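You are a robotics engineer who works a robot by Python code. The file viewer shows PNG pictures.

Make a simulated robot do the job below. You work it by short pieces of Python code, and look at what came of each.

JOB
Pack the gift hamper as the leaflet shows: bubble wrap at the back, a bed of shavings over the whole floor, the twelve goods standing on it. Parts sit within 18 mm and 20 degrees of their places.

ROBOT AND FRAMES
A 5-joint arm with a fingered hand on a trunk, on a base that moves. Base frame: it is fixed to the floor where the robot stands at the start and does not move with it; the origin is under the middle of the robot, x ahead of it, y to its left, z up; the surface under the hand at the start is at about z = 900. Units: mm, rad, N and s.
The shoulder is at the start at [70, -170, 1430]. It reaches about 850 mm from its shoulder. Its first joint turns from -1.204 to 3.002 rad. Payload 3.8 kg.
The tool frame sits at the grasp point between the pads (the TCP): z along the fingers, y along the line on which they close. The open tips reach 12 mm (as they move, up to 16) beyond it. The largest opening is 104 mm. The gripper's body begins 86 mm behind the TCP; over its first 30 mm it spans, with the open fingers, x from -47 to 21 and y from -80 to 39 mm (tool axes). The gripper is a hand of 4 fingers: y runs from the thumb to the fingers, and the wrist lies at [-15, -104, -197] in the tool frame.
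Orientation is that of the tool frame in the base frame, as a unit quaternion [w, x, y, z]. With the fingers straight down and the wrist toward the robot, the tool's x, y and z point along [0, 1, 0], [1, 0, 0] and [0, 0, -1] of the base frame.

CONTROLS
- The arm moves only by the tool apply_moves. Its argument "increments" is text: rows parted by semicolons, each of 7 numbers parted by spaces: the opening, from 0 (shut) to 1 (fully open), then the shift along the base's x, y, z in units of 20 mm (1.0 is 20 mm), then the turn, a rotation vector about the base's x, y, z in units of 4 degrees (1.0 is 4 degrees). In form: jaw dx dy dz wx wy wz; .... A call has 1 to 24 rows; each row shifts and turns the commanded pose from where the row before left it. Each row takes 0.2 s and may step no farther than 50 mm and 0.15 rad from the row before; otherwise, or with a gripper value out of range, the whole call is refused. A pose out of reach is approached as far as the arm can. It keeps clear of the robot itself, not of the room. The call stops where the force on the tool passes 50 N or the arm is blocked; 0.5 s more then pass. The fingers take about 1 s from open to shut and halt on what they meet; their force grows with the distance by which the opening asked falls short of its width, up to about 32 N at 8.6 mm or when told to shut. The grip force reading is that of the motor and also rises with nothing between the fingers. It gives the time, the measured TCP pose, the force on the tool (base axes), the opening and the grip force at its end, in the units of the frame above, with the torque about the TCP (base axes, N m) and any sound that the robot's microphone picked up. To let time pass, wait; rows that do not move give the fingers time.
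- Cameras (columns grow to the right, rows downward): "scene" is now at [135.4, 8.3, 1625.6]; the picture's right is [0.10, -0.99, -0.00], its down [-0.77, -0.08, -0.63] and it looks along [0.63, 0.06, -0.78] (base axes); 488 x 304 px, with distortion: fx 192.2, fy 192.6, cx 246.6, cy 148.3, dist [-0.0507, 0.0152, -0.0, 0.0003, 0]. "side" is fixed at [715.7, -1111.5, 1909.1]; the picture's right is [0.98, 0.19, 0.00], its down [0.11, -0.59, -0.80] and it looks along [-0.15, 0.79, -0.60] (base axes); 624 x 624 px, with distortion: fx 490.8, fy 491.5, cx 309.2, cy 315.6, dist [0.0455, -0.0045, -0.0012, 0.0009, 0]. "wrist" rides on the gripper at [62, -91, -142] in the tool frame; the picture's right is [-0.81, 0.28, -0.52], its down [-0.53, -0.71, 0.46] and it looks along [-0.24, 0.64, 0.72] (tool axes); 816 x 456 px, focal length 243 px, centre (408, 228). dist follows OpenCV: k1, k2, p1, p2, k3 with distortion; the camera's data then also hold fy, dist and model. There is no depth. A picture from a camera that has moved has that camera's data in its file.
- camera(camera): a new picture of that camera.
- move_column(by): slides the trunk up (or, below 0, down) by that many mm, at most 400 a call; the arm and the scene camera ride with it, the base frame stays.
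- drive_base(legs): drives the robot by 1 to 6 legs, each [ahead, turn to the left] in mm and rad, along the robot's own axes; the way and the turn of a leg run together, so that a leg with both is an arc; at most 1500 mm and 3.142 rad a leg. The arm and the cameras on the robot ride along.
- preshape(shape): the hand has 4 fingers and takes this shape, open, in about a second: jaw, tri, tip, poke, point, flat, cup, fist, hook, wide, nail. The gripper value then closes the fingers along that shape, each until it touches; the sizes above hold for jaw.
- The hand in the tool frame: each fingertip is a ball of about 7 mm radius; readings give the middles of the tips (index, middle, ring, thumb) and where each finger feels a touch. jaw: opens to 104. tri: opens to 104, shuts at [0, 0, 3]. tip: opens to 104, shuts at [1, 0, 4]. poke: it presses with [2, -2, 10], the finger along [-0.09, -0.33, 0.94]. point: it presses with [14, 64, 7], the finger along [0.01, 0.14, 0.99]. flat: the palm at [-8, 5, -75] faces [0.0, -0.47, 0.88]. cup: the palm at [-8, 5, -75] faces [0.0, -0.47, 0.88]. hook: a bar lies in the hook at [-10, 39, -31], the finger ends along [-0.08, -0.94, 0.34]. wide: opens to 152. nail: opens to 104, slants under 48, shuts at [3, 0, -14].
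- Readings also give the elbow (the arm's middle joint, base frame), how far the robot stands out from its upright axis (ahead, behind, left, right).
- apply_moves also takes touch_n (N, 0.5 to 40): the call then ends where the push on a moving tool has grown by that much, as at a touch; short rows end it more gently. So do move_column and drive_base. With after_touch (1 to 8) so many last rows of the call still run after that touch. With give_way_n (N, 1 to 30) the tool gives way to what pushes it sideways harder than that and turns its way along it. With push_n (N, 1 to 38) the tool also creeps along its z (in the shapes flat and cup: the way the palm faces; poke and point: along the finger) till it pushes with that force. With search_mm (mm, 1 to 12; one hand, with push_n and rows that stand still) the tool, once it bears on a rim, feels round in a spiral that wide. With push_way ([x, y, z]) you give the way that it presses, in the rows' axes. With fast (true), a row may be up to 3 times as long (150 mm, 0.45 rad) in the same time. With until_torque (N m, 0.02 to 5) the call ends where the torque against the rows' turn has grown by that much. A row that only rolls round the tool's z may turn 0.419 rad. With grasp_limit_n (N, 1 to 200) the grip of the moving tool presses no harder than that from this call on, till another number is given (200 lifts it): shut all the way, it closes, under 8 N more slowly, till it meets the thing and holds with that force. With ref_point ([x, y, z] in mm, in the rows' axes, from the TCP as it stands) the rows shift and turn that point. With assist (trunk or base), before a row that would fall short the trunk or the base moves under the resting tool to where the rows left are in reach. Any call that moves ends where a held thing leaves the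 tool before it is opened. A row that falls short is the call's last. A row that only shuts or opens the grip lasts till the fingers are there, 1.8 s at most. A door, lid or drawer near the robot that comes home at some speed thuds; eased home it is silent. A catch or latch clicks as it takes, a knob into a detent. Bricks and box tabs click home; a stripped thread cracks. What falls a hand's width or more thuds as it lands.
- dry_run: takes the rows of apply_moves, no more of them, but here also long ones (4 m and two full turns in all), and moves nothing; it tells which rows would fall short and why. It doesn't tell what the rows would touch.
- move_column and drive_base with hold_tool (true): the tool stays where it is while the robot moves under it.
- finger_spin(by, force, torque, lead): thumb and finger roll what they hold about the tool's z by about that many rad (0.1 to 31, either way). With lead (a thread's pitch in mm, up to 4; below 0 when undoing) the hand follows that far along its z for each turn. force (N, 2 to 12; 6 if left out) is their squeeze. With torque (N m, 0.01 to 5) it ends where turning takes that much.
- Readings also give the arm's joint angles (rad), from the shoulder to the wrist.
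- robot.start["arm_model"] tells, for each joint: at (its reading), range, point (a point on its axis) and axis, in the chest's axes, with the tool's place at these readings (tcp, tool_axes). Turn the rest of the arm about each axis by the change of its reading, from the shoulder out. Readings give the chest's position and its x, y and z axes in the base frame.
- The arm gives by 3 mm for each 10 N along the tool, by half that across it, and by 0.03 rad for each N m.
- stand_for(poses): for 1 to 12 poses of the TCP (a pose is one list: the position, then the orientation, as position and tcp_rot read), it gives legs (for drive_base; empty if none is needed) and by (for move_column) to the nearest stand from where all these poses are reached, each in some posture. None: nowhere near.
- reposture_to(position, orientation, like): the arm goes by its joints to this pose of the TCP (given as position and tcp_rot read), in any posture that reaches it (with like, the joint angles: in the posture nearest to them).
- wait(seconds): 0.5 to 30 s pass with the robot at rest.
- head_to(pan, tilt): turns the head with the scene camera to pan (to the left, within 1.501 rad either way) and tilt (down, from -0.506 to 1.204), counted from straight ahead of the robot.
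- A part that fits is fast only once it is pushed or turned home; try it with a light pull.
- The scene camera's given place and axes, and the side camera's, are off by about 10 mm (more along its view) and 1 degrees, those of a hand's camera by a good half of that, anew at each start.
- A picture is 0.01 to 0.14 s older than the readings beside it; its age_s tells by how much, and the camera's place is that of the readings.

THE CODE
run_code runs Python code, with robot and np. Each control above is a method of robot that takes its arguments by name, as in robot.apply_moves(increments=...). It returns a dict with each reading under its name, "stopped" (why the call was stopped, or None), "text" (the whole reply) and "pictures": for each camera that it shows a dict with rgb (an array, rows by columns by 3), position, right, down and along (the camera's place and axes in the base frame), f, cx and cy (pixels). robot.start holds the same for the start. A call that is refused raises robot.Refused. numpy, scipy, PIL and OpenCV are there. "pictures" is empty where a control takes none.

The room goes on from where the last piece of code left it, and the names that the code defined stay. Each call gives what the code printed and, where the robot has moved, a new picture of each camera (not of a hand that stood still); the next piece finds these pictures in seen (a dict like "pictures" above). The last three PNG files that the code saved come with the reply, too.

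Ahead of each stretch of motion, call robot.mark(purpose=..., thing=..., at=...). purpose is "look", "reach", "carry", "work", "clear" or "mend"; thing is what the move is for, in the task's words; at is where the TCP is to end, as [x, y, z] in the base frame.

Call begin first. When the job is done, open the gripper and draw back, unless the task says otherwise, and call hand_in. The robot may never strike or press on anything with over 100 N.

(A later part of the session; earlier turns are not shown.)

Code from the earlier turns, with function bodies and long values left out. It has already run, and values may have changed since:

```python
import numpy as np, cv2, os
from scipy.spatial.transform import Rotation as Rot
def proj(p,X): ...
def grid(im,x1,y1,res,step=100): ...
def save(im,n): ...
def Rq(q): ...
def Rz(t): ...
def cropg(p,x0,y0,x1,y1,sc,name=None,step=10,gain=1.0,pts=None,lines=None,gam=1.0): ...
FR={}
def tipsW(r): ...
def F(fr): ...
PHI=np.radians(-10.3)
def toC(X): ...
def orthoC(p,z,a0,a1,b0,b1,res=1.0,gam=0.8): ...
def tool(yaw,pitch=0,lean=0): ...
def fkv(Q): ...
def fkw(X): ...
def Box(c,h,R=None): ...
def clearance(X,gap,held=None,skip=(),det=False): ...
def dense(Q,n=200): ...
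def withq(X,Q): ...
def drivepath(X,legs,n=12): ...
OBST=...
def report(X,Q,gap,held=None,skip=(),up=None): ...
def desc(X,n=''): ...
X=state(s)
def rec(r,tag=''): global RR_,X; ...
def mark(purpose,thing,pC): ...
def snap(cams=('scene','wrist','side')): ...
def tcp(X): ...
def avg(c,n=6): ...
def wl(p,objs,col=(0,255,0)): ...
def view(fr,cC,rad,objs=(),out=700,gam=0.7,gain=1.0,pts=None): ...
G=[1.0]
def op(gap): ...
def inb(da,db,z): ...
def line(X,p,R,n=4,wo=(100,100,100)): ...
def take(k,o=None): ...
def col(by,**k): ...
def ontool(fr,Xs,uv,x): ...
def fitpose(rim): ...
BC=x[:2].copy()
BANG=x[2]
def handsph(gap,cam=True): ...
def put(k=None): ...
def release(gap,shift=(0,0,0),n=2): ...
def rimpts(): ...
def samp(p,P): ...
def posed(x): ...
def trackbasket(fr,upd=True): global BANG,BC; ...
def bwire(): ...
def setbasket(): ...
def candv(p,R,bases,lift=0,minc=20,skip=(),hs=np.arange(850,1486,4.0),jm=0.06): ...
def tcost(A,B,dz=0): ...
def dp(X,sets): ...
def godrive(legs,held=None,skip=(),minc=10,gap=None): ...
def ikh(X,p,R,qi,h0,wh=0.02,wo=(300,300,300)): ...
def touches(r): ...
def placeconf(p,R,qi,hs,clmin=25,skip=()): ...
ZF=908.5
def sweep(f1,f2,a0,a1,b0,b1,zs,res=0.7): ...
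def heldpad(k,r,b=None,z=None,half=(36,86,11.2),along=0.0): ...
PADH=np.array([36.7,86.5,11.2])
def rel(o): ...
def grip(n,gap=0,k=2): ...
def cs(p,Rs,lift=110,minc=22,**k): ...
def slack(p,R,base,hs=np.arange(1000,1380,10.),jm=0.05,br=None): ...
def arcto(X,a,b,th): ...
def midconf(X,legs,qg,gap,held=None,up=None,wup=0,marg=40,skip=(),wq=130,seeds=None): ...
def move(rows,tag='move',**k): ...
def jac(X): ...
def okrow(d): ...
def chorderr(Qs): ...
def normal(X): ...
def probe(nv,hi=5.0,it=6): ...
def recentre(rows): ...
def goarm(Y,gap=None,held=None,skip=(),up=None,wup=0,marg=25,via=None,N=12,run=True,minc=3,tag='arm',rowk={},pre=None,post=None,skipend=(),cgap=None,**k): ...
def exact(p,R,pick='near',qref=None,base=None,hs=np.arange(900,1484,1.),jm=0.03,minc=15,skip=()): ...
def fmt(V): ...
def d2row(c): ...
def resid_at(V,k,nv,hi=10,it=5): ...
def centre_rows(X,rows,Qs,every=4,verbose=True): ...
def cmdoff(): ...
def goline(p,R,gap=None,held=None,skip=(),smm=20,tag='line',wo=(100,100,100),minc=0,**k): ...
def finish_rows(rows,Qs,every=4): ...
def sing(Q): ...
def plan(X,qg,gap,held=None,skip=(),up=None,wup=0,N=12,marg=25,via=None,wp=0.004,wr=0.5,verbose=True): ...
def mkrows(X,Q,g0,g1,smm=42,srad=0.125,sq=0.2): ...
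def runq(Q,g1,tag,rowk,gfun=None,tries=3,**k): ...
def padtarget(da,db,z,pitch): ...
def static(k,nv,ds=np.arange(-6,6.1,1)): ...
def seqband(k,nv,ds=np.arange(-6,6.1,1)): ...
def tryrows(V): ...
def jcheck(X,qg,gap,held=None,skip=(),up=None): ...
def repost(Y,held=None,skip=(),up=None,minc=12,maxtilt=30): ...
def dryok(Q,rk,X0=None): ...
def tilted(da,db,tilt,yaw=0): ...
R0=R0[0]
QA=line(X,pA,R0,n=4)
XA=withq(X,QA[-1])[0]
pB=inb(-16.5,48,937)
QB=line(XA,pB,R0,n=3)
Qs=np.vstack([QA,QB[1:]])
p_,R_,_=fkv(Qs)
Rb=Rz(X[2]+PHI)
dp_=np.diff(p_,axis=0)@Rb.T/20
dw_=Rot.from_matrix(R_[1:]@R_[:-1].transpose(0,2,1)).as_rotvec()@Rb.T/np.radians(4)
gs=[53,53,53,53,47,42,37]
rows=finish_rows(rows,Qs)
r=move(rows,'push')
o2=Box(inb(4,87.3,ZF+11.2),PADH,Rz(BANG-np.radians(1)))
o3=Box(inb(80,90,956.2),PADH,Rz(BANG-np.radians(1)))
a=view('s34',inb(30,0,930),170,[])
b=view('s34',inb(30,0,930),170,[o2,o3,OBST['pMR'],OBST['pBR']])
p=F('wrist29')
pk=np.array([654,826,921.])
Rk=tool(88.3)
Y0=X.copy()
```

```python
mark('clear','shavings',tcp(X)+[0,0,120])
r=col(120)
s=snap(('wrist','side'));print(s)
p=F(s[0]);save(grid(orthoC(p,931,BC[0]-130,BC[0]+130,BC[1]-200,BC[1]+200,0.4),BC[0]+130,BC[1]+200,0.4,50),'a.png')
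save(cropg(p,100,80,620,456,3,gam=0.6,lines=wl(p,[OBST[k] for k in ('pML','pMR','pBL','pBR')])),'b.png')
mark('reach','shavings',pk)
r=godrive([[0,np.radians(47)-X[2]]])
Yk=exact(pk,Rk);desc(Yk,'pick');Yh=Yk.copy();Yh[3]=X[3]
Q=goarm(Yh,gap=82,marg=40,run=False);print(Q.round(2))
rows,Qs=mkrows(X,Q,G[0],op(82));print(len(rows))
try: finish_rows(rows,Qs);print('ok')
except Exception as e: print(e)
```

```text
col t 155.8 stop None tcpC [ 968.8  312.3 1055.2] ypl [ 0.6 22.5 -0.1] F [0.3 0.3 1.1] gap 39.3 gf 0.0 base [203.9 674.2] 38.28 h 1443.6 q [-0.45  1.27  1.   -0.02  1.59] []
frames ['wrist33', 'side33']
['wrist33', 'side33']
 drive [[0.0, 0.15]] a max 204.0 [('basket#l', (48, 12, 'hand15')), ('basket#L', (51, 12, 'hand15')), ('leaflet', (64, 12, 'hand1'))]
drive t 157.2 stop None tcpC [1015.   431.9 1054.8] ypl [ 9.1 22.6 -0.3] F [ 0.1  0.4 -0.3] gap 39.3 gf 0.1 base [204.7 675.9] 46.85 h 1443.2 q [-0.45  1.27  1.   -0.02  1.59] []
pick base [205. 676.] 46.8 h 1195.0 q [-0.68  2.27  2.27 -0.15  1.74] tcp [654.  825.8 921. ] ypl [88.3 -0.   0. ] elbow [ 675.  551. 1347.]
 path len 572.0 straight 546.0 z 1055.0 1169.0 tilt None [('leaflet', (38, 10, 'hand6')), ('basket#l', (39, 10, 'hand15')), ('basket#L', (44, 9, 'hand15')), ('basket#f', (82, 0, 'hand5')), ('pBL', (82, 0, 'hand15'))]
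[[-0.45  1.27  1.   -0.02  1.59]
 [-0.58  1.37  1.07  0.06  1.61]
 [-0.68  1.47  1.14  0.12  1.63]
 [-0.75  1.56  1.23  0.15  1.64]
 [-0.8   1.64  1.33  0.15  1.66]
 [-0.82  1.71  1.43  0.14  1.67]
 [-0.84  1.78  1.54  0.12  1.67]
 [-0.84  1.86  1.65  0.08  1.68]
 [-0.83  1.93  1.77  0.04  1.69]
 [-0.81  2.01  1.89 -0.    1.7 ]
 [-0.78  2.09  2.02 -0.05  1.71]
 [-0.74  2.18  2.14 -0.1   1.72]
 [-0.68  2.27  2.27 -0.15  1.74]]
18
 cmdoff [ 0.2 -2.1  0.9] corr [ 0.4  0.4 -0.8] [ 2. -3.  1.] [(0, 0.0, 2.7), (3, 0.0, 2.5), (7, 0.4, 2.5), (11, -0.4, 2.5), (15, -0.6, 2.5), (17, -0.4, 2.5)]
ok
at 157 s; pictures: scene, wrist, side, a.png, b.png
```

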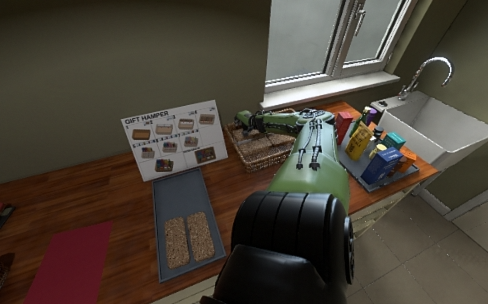

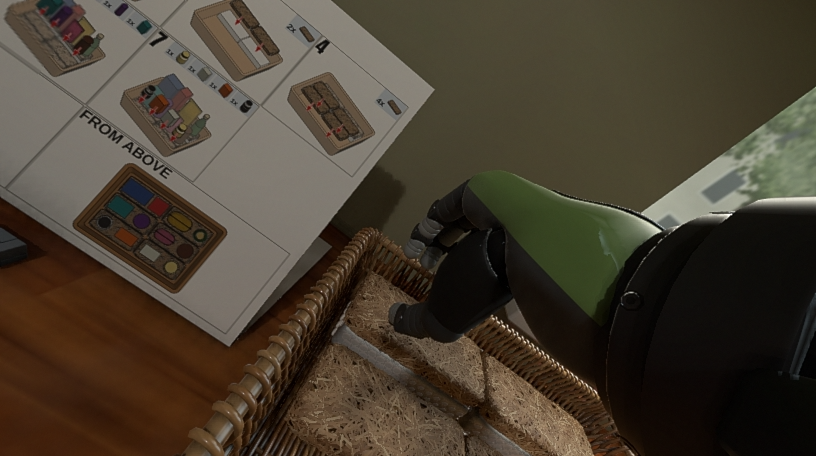

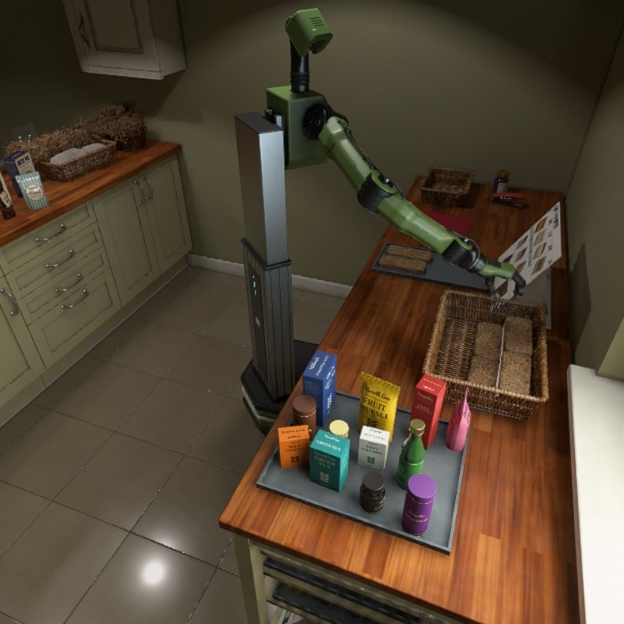

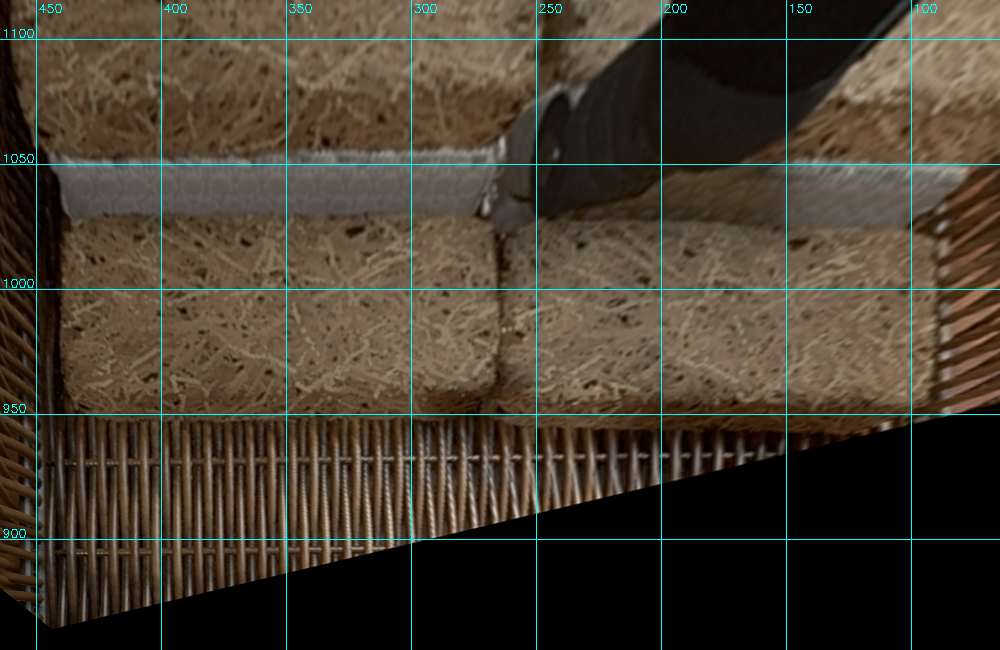

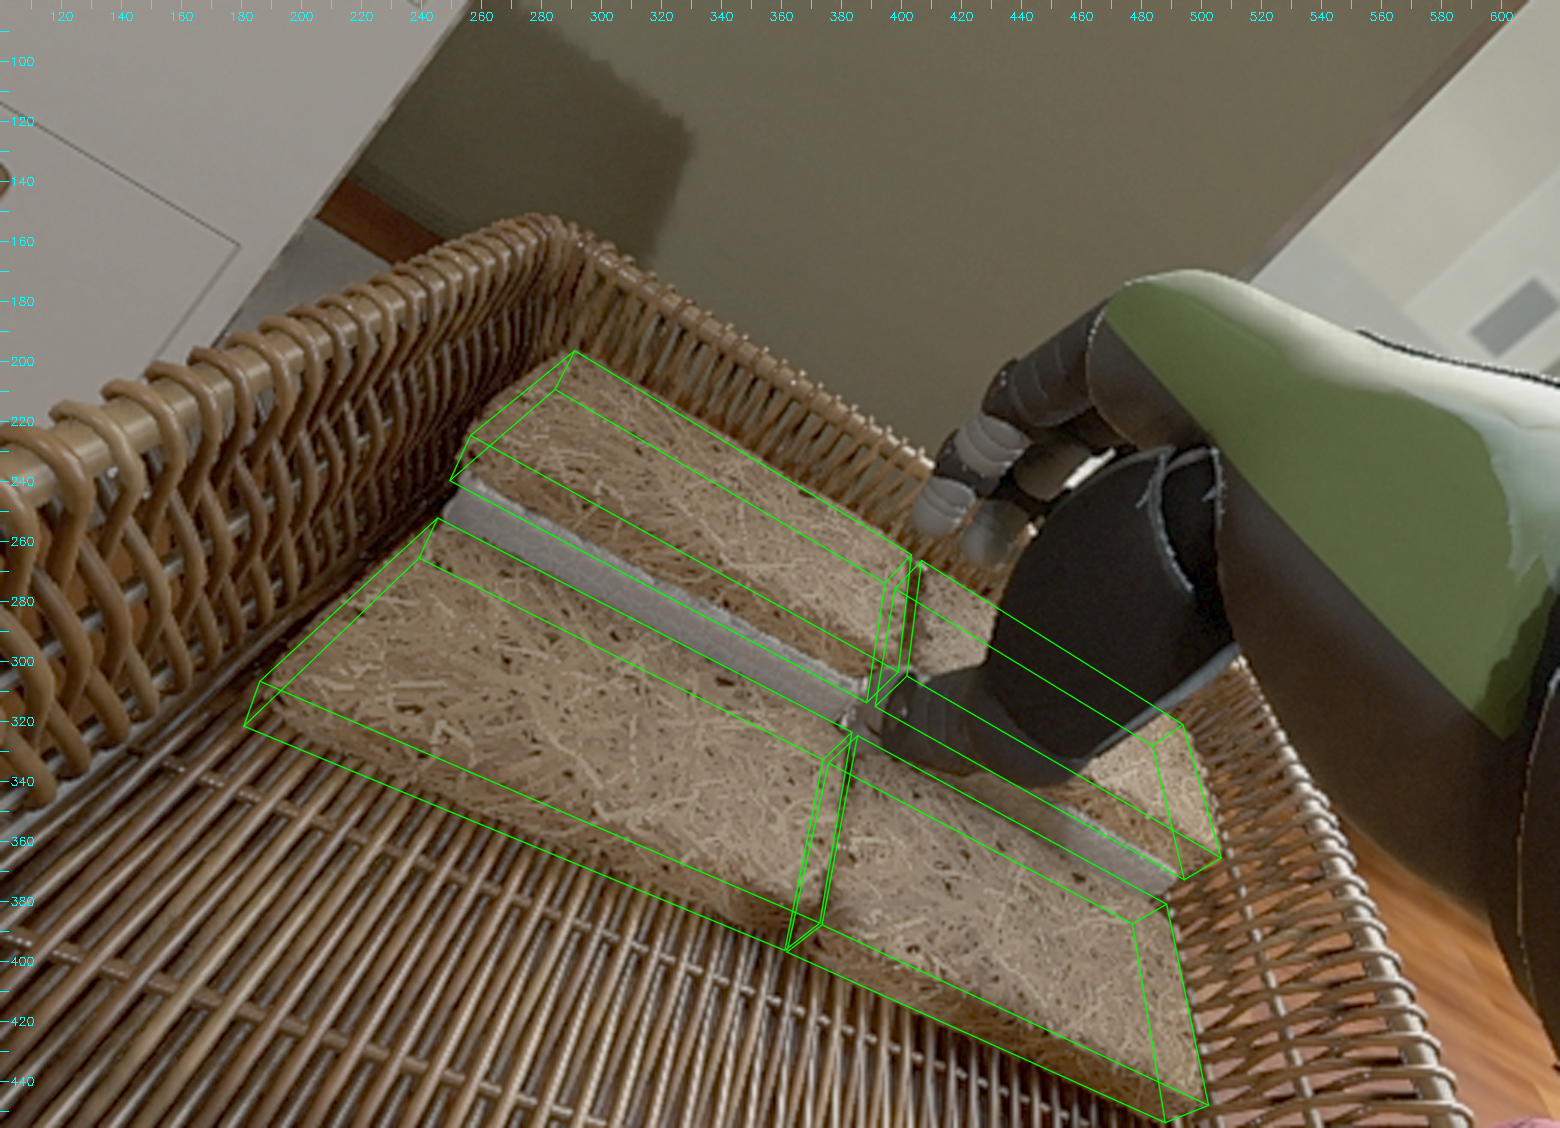

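```python
pk=np.array([654,827.6,922.])
Yk=exact(pk,Rk);Yh=Yk.copy();Yh[3]=X[3]
mark('reach','shavings',pk)
r=goarm(Yh,gap=78,marg=40)
r=col(946-tcp(X)[2])
print(toC(tipsW(r)).round(1))
FR['w35']=('wrist',avg('wrist',3));p=F('w35')
save(grid(orthoC(p,926,540,760,680,890,0.25),760,890,0.25,20),'a.png')
T=toC(tipsW(r));dr=[np.array([t,[t[0],t[1],926]]) for t in T]
save(cropg(p,230,150,560,456,4,gam=0.6,lines=wl(p,[OBST['sA2'],OBST['sB2']])+wl(p,dr,(255,0,255))),'b.png')
```

```text
path len 575.0 straight 548.0 z 1055.0 1172.0 tilt None [('leaflet', (38, 10, 'hand6')), ('basket#l', (39, 9, 'hand15')), ('basket#L', (44, 9, 'hand15')), ('basket#f', (82, 0, 'hand5')), ('pBL', (82, 0, 'hand15'))]
 cmdoff [ 0.2 -2.1  0.9] corr [ 0.3  0.5 -0.8] [ 1. -3.  1.] [(0, -0.2, 2.5), (3, -0.1, 2.4), (7, 0.2, 2.5), (11, -0.2, 2.5), (15, -0.6, 2.5), (17, -0.4, 2.5)]
arm t 159.1 stop None tcpC [ 947.1  568.5 1069. ] ypl [41.1  8.9 -3.6] F [ 0.4 -0.3  1.3] gap 52.3 gf 0.0 base [204.8 673.6] 46.85 h 1442.4 q [-0.78  1.62  1.34  0.11  1.65] ["out of reach, approached as far as the arm can: row 7 (row 7: the arm can't take that pose from this posture; short by 20.0 mm and 0.052 rad)", "joints allow a turn about the tool's z of: [0.0, 0.0]"]
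 cmdoff [-1.1 -2.5  3.4] corr [-1.3  3.  -2.8] [ 6. -7.  1.] [(0, -1.6, 2.5), (3, 1.6, 2.5), (7, 0.8, 2.5), (11, 0.7, 2.6), (14, -0.6, 2.5)]
arm t 160.2 stop None tcpC [ 895.7  645.8 1073.2] ypl [51.7  5.6 -1. ] F [0.3 0.2 0.4] gap 60.8 gf 0.0 base [204.3 674.5] 46.85 h 1442.6 q [-0.82  1.74  1.52  0.09  1.67] ["out of reach, approached as far as the arm can: row 5 (row 5: the arm can't take that pose from this posture; short by 33.0 mm and 0.07 rad)", "joints allow a turn about the tool's z of: [0.0, 0.0]"]
 cmdoff [ 2.3 -2.3 -1.5] corr [-1.1  1.4  1. ] [-2.  2.  0.] [(0, 0.5, 2.6), (3, -0.6, 2.5), (7, -0.2, 2.5), (11, 0.4, 2.5), (14, 0.2, 2.5)]
arm t 163.7 stop None tcpC [ 656.6  823.3 1169.8] ypl [88.6  0.1 -0.2] F [ 0.1 -0.7 -0.2] gap 75.1 gf 0.0 base [205.  673.6] 46.85 h 1444.6 q [-0.68  2.27  2.27 -0.15  1.73] ["joints allow a turn about the tool's z of: [0.0, 0.0]"]
col t 166.7 stop None tcpC [655.  823.4 947.1] ypl [88.6  0.1 -0.1] F [-0.5 -0.3  0.7] gap 75.1 gf 0.1 base [203.2 673.4] 46.85 h 1221.4 q [-0.68  2.27  2.27 -0.15  1.73] []
[[650.1 869.4 942.9]
 [666.7 869.3 944.8]
 [684.5 868.4 947.8]
 [653.3 776.2 944.4]]
at 167 s; pictures: scene, wrist, side, a.png, b.png
```

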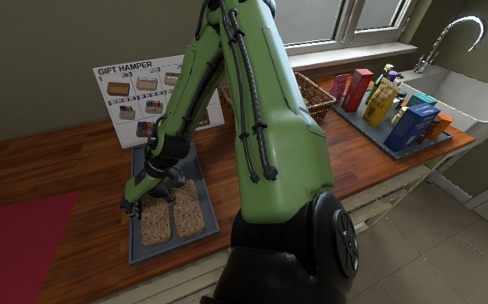

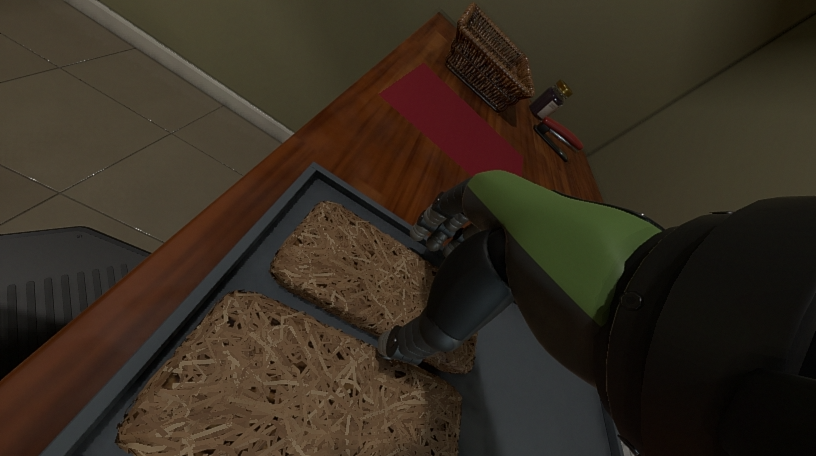

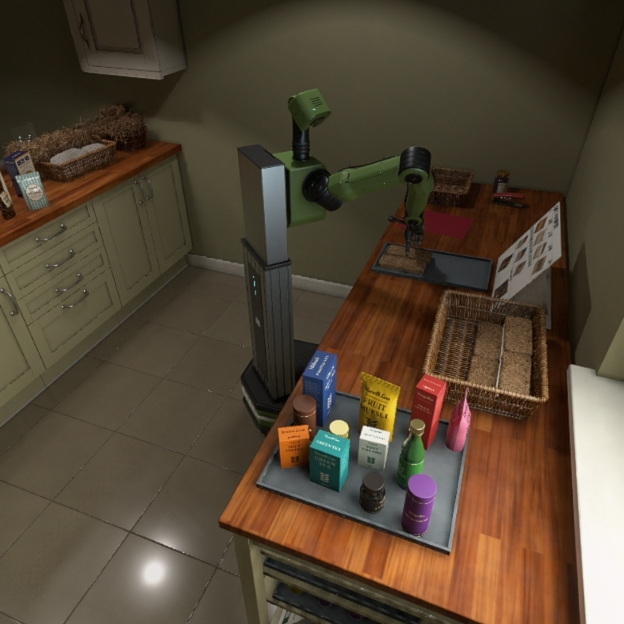

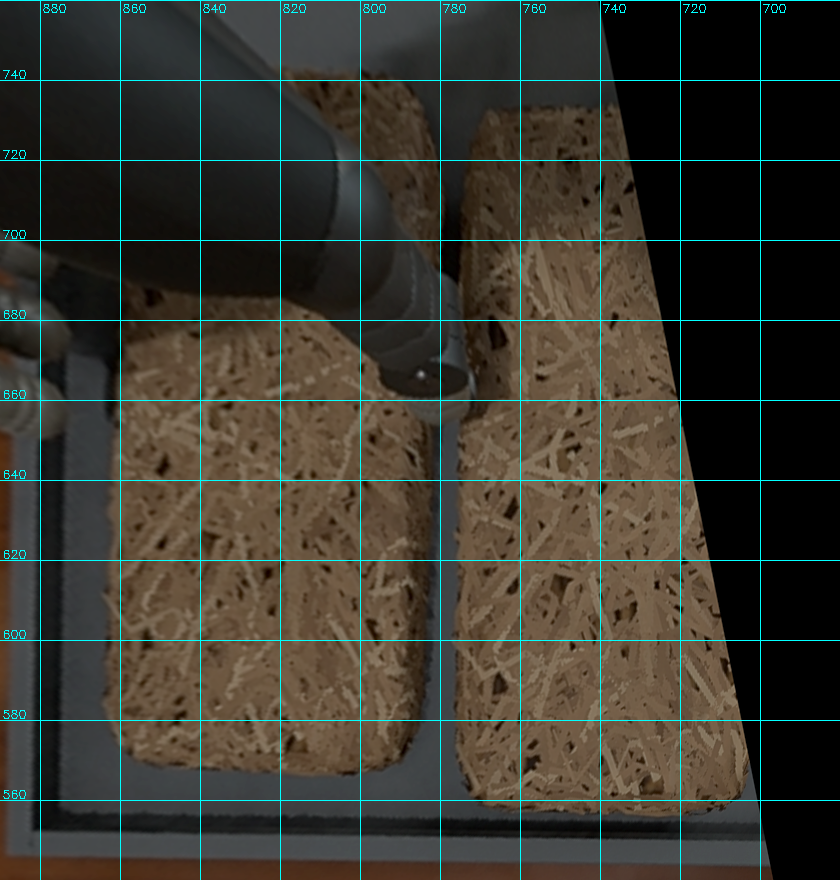

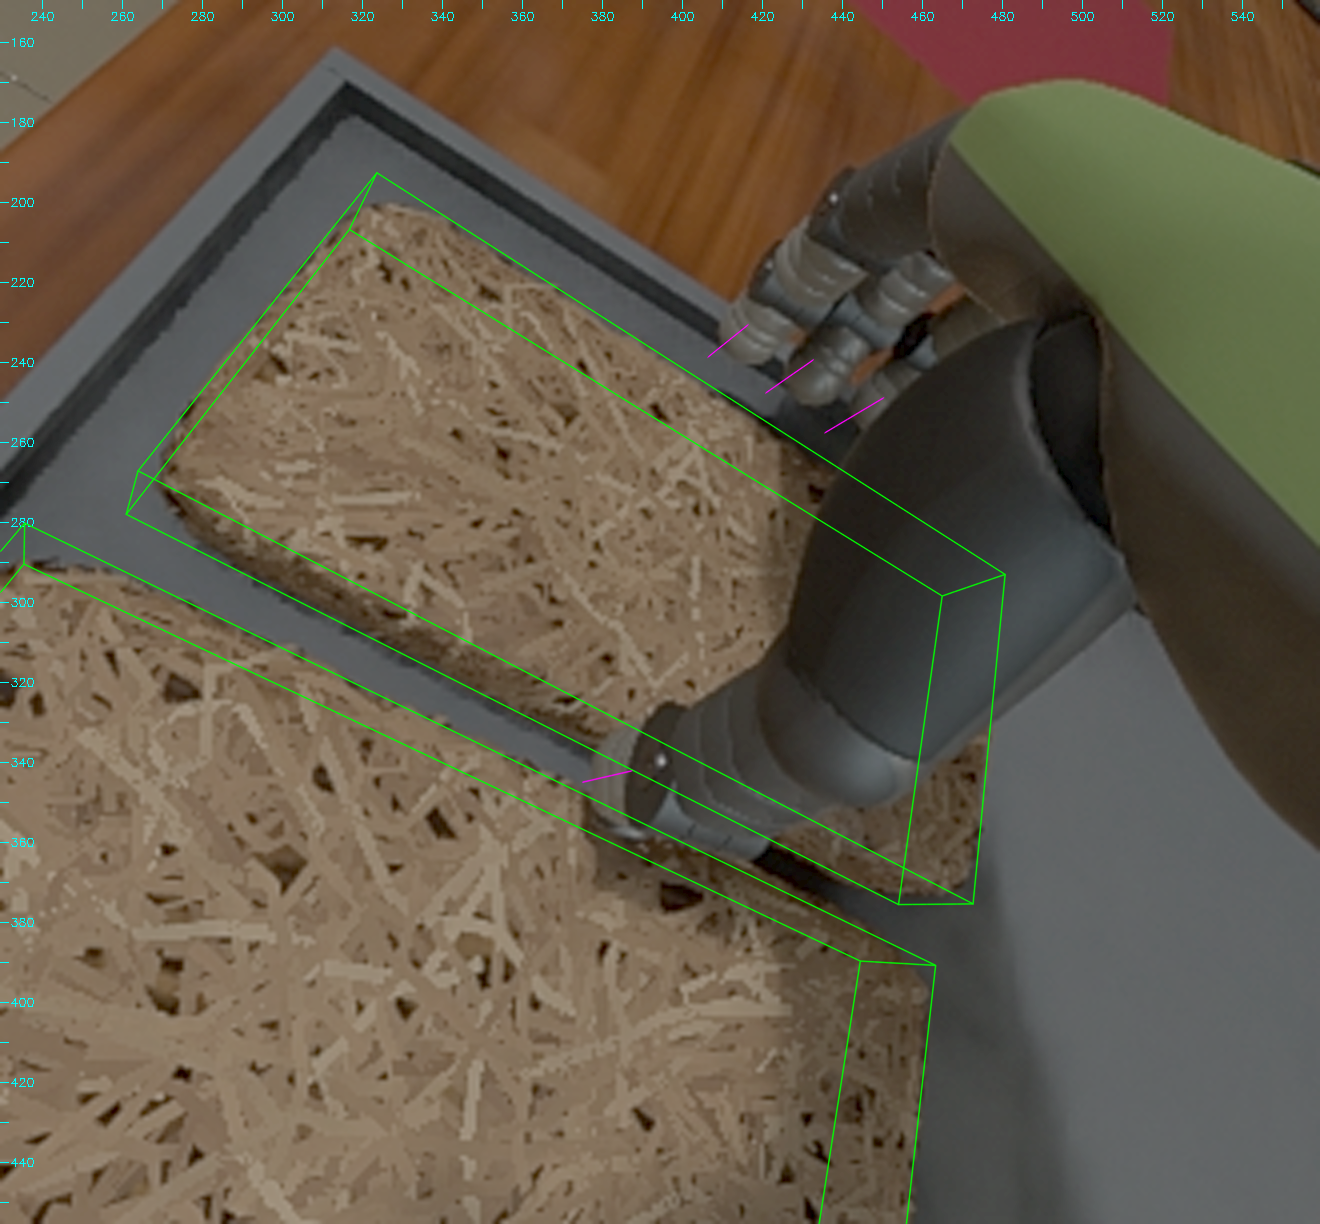

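```python
OBST['sA2']['c'][:2]=[645,738.7];OBST['sB2']['c'][:2]=[655,825.7]
p0,R0,_=fkw(X);p0=p0[0];R0=R0[0]
r=goline(p0+[0,6.0,-5],R0,smm=5)
print(toC(tipsW(r)).round(1))
FR['w36']=('wrist',avg('wrist',3));p=F('w36')
T=toC(tipsW(r));dr=[np.array([t,[t[0],t[1],926]]) for t in T]
save(cropg(p,300,280,480,410,7,gam=0.55,lines=wl(p,[OBST['sA2'],OBST['sB2']])+wl(p,dr,(255,0,255))),'b.png')
```

```text
aim base [203. 673.] 46.9 h 1221.0 q [-0.73  2.52  2.26 -0.21  1.96] tcp [655.1 829.2 942.2] ypl [84.4 -7.8 -2.2] elbow [ 661.  623. 1406.]
 path len 8.0 straight 8.0 z 942.0 947.0 tilt None [('sB2', (4, 54, 'hand5')), ('sA2', (9, 0, 'hand15')), ('counter', (26, 59, 'hand5')), ('basket#n', (270, 0, 'arm')), ('basket#l', (270, 0, 'arm'))]
 cmdoff [ 0.7  0.6 -2.5] corr [-0.4  0.4  1.3] [-1. -0. -0.] [(0, 1.0, 2.9), (3, 0.9, 3.6), (4, -0.1, 3.4)]
line t 168.0 stop None tcpC [655.4 831.3 941.8] ypl [84.4 -7.8 -2.4] F [0.2 0.7 0.7] gap 75.1 gf 0.0 base [204.6 675. ] 46.85 h 1219.9 q [-0.73  2.52  2.27 -0.22  1.97] ["joints allow a turn about the tool's z of: [0.0, 0.0]"]
[[654.  876.5 931.1]
 [670.4 875.5 933.6]
 [688.1 873.8 937.3]
 [650.3 784.4 945.6]]
at 168 s; pictures: scene, wrist, side, b.png
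```

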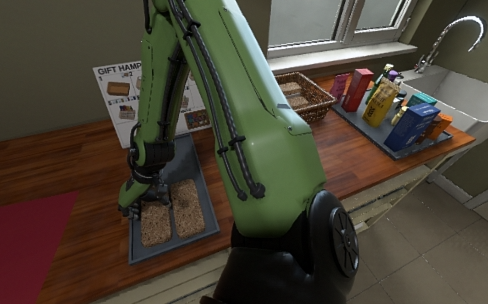

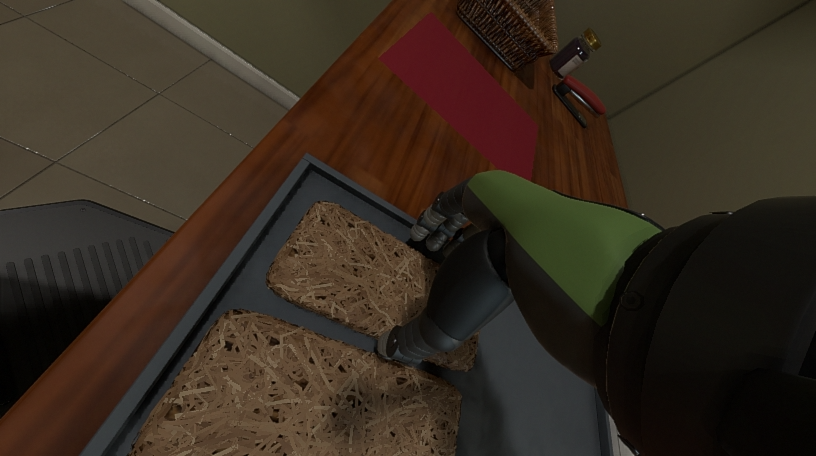

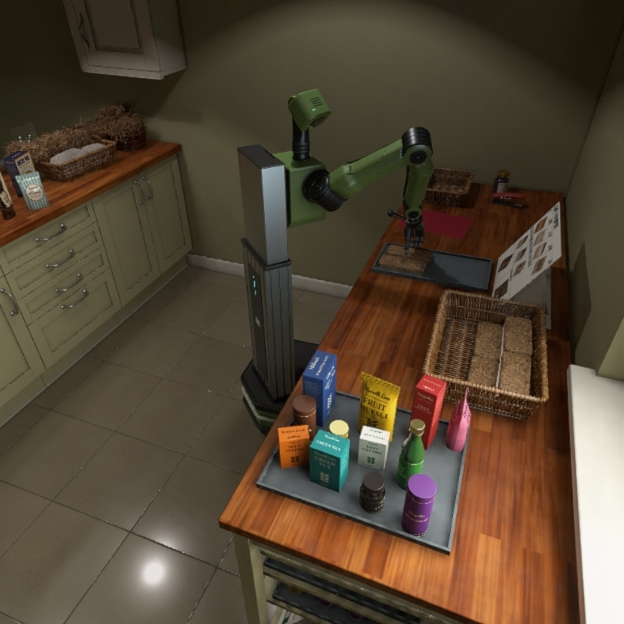

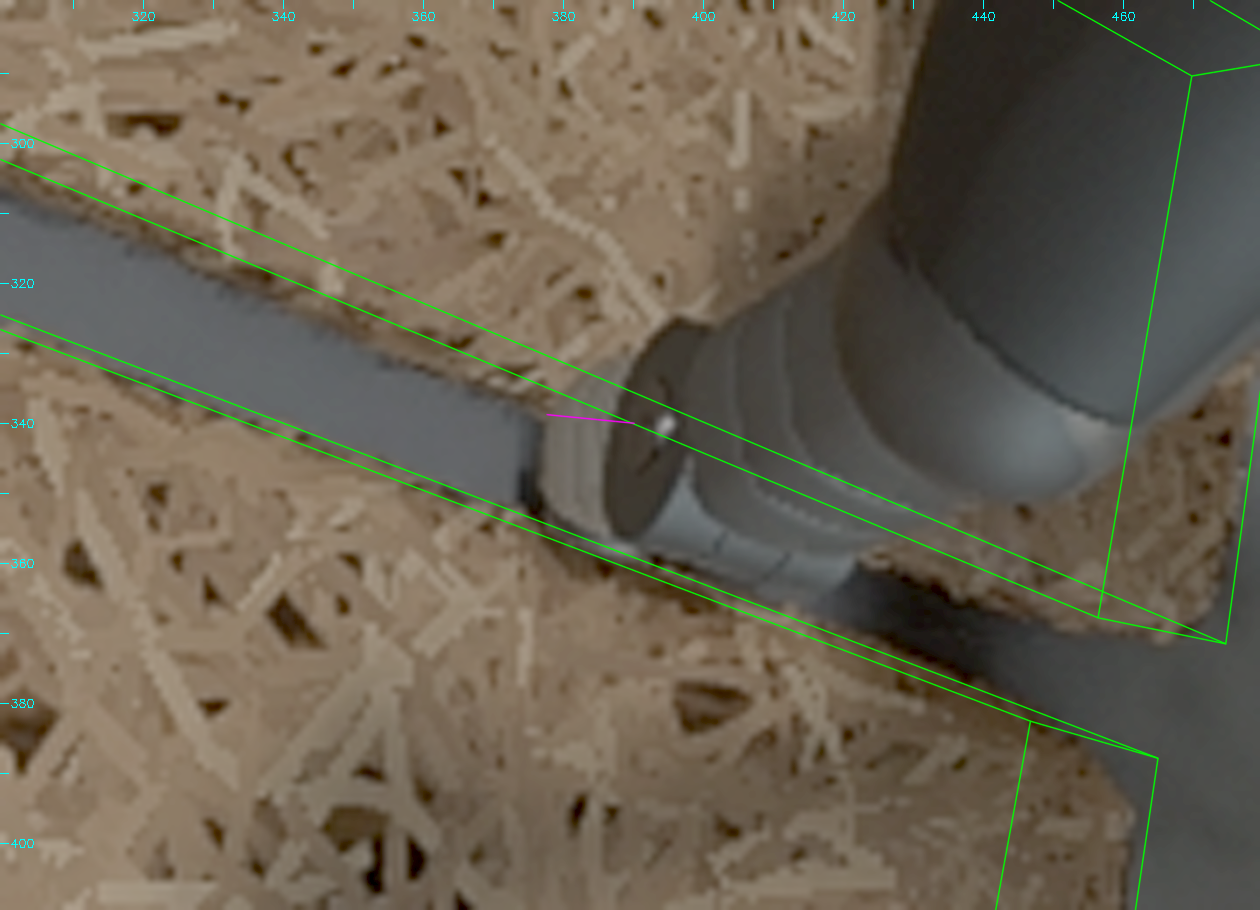

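```python
def adjust(p,R,gap=None,held=None,skip=(),minc=2,smm=10,run=True,**k):
    """arm goes to the exact posture for (p,R); the trunk height is left for a column move"""
    Y=exact(p,R,minc=0,skip=skip);Yh=Y.copy();Yh[3]=X[3];desc(Yh,' aim')
    Q=np.array([X[4:],Y[4:]]);report(X,Q,RR_['finger_gap'],held,skip)
    c=clearance(withq(X,dense(Q,20)),RR_['finger_gap'],held,skip)[0].min()
    if not run: return Y
    if c<minc: raise Exception('clearance %.1f'%c)
    return runq(Q,G[0] if gap is None else op(gap),'adjust',dict(smm=smm,srad=0.06,sq=0.12),**k)
r=adjust(np.array([655,829.0,922]),Rk)
print(toC(tipsW(r)).round(1))
FR['w36']=('wrist',avg('wrist',3));p=F('w36')
T=toC(tipsW(r));dr=[np.array([t,[t[0],t[1],926]]) for t in T]
save(cropg(p,300,280,480,410,7,gam=0.55,lines=wl(p,[OBST['sA2'],OBST['sB2']])+wl(p,dr,(255,0,255))),'b.png')
```

```text
aim base [205. 675.] 46.9 h 1220.0 q [-0.66  2.29  2.27 -0.14  1.76] tcp [655.  828.8 952.6] ypl [88.3 -0.   0. ] elbow [ 672.  554. 1379.]
 path len 11.0 straight 11.0 z 942.0 953.0 tilt None [('sB2', (5, 0, 'hand5')), ('sA2', (13, 0, 'hand15')), ('counter', (26, 0, 'hand5')), ('basket#l', (276, 59, 'arm')), ('basket#n', (277, 59, 'arm'))]
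 cmdoff [ 0.1 -1.3 -0.6] corr [0.2 1.3 0.3] [-1. -0. -0.] [(0, -0.1, 3.0), (3, 0.5, 3.2), (5, 0.1, 3.0)]
adjust t 169.7 stop None tcpC [654.6 827.7 953.3] ypl [88.4 -0.1 -0. ] F [-0.3 -0.5  0.4] gap 75.1 gf 0.0 base [204.4 673.5] 46.85 h 1220.0 q [-0.66  2.3   2.27 -0.14  1.77] ["joints allow a turn about the tool's z of: [0.0, 0.0]"]
[[649.8 873.7 948.9]
 [666.4 873.6 950.8]
 [684.2 872.5 953.7]
 [652.6 780.5 950.8]]
at 170 s; pictures: scene, wrist, side, b.png
```

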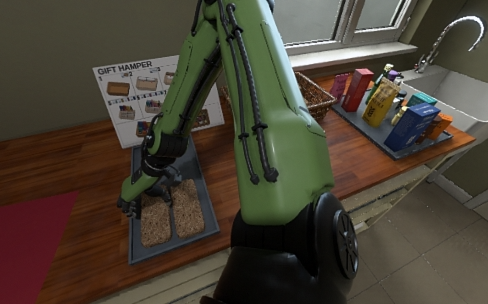

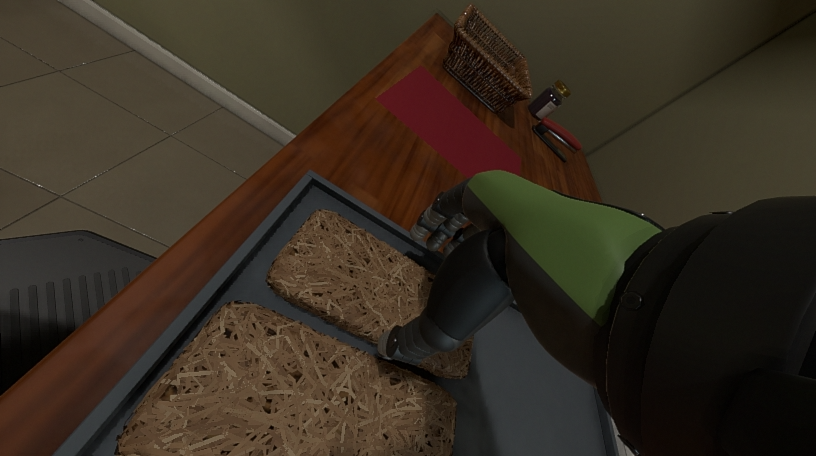

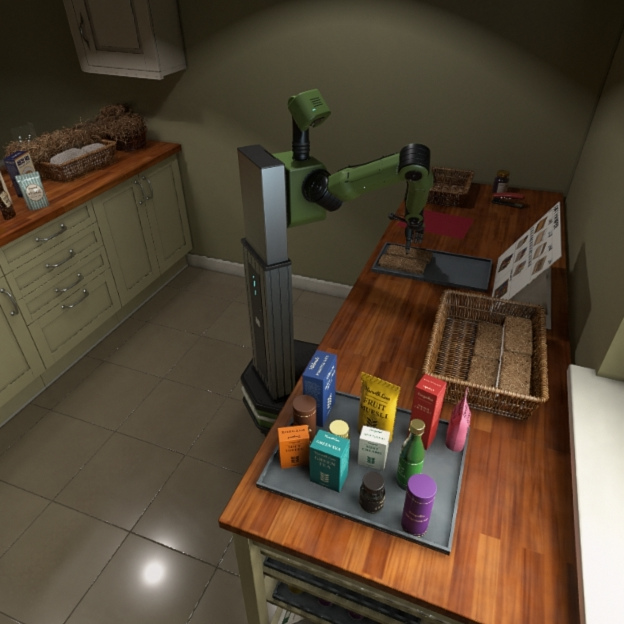

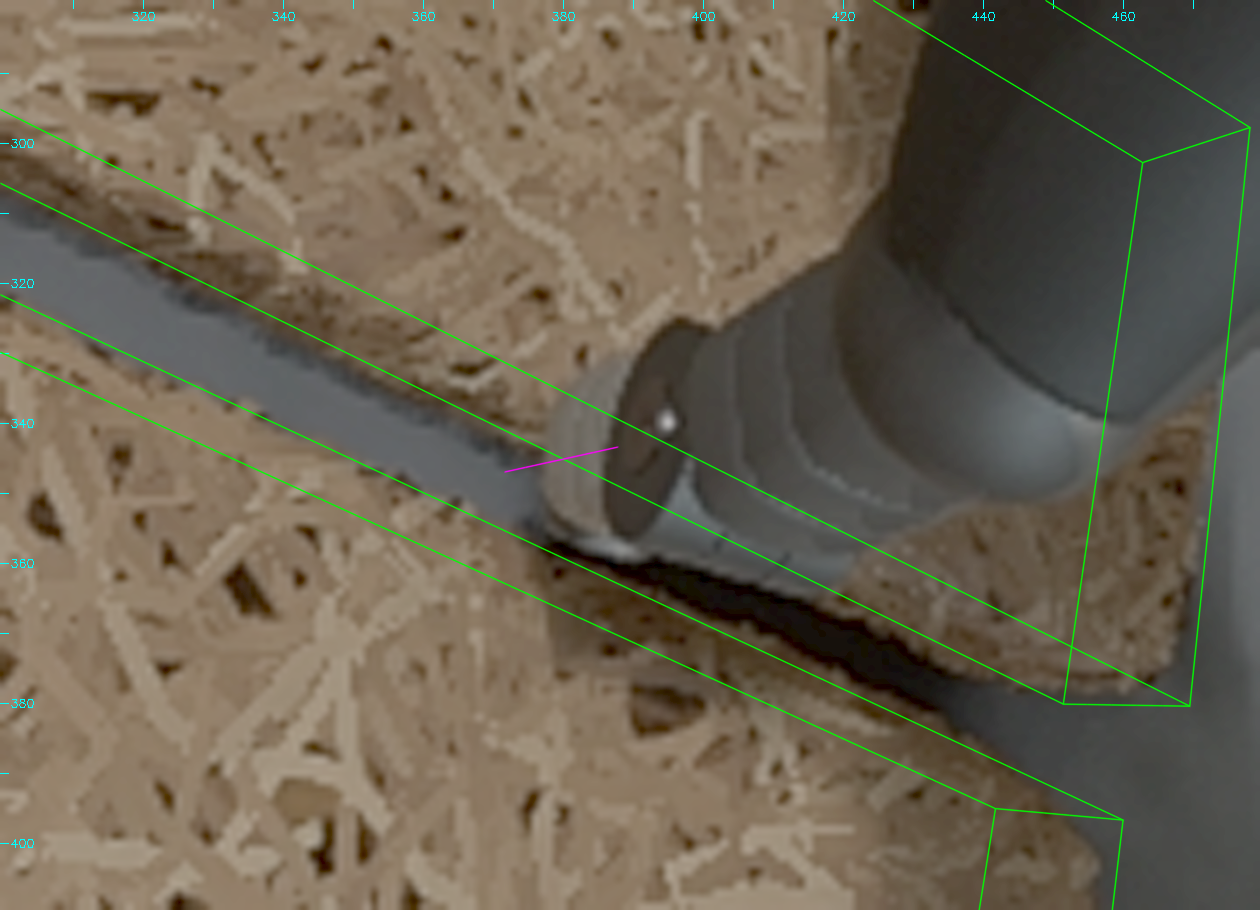

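```python
r=col(922-tcp(X)[2],touch_n=4)
print(toC(tipsW(r)).round(1),touches(r))
FR['w37']=('wrist',avg('wrist',3));p=F('w37')
save(cropg(p,230,150,560,456,4,gam=0.6,lines=wl(p,[OBST['sA2'],OBST['sB2']])),'b.png')
```

```text
col t 172.1 stop None tcpC [655.2 829.  921.6] ypl [88.2 -0.2  0.1] F [-0.2 -0.5  0.9] gap 75.1 gf 0.0 base [204.4 675.1] 46.85 h 1188.9 q [-0.66  2.3   2.27 -0.14  1.77] []
[[650.5 875.1 917.1]
 [667.1 874.9 919. ]
 [685.  873.8 921.9]
 [653.2 781.8 919.2]] [None, None, None, None]
at 172 s; pictures: scene, wrist, side, b.png
```

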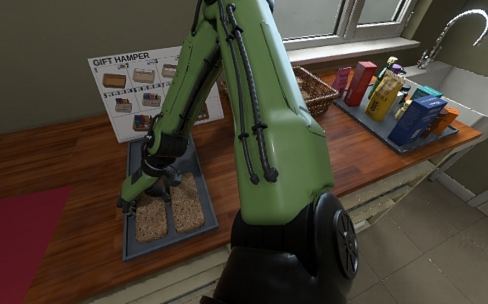

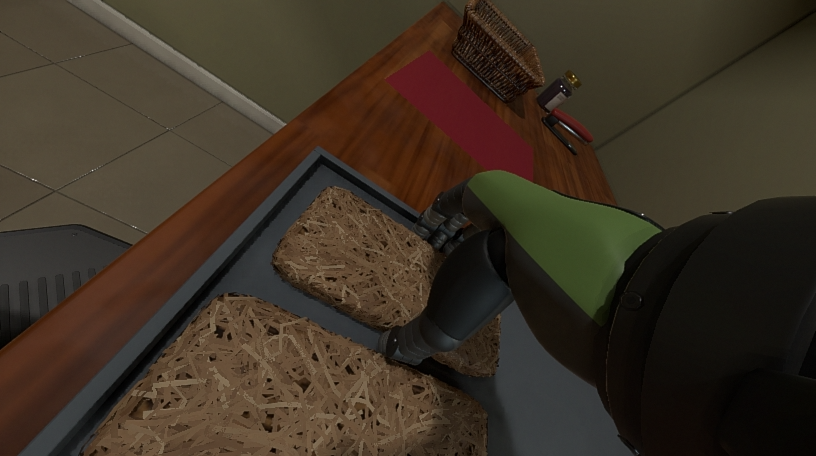

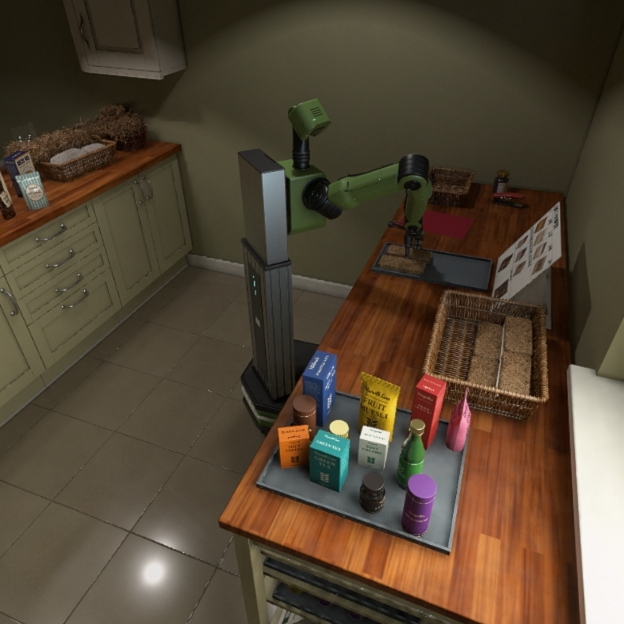

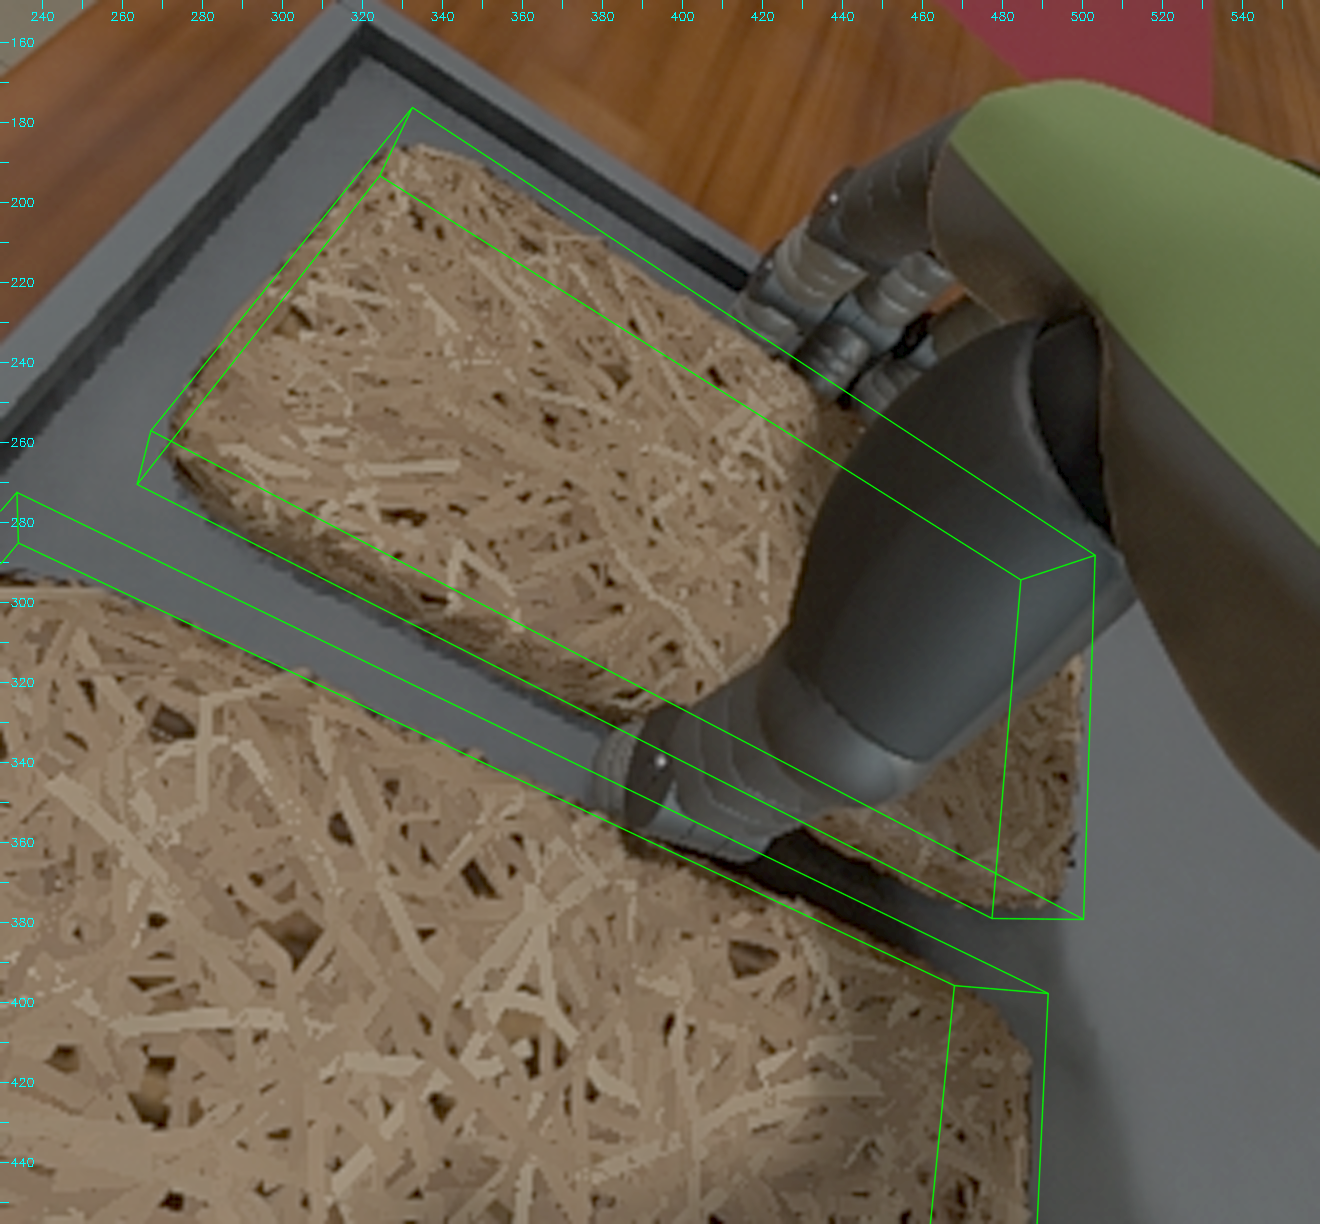

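```python
r=grip(8)
o=heldpad('sB2',r,z=917.5,half=PADH,along=0.0);take('sB2',o)
FR['w38']=('wrist',avg('wrist',3))
def orthoT(fr,z,x0,x1,y0,y1,res=0.25):
    """wrist picture laid flat in the tool frame; columns: x from x1 down to x0, rows: y from y1 down"""
    p=F(fr);pw=FR[fr][1];Rc=np.c_[pw['right'],pw['down'],pw['along']];Rt=Rc@np.linalg.inv(RCT);pt=np.array(pw['position'])-Rt@PCT
    xs=np.arange(x1,x0,-res);ys=np.arange(y1,y0,-res);XX,YY=np.meshgrid(xs,ys)
    W=pt+np.c_[XX.ravel(),YY.ravel(),np.full(XX.size,z)]@Rt.T
    uv=proj(p,W).reshape(XX.shape+(2,)).astype(np.float32)
    im=cv2.remap(np.asarray(p['rgb']),uv[...,0],uv[...,1],cv2.INTER_CUBIC);return grid(((im/255.)**0.6*255).astype(np.uint8),y1,x1,res,20)
pw=FR['w38'][1];Rt=Rq(r['tcp_rot']);RCT=Rt.T@np.c_[pw['right'],pw['down'],pw['along']];PCT=Rt.T@(np.array(pw['position'])-r['position']);print(PCT,RCT.round(2))
save(np.vstack([orthoT('wrist25',0,-105,105,-50,50,0.2),orthoT('wrist31',2,-105,105,-50,50,0.2),orthoT('w38',1.5,-105,105,-50,50,0.2)]),'a.png')
```

```text
grip t 173.4 stop None tcpC [655.1 829.  921.5] ypl [88.4 -0.2  0.1] F [-0.1  0.3 -0.1] gap 66.5 gf 7.8 base [204.2 675.1] 46.85 h 1188.8 q [-0.66  2.3   2.27 -0.14  1.77] ['mean force: [0.1, -0.25, -0.17]', 'touch: [[6.6, 35.4, 4.4], [-11.2, 36.2, 3.5], [-27.9, 36.3, -0.1], [0.3, -38.8, 2.7]]', "joints allow a turn about the tool's z of: [0.0, 0.0]"]
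width 74.76666666666665 mid -1.4166666666666679
held sB2 [-0.  -1.4  4. ] 40
[  62.514  -92.253 -140.817] [[-0.81 -0.53 -0.25]
 [ 0.27 -0.71  0.65]
 [-0.52  0.46  0.72]]
at 173 s; pictures: scene, wrist, side, a.png
```

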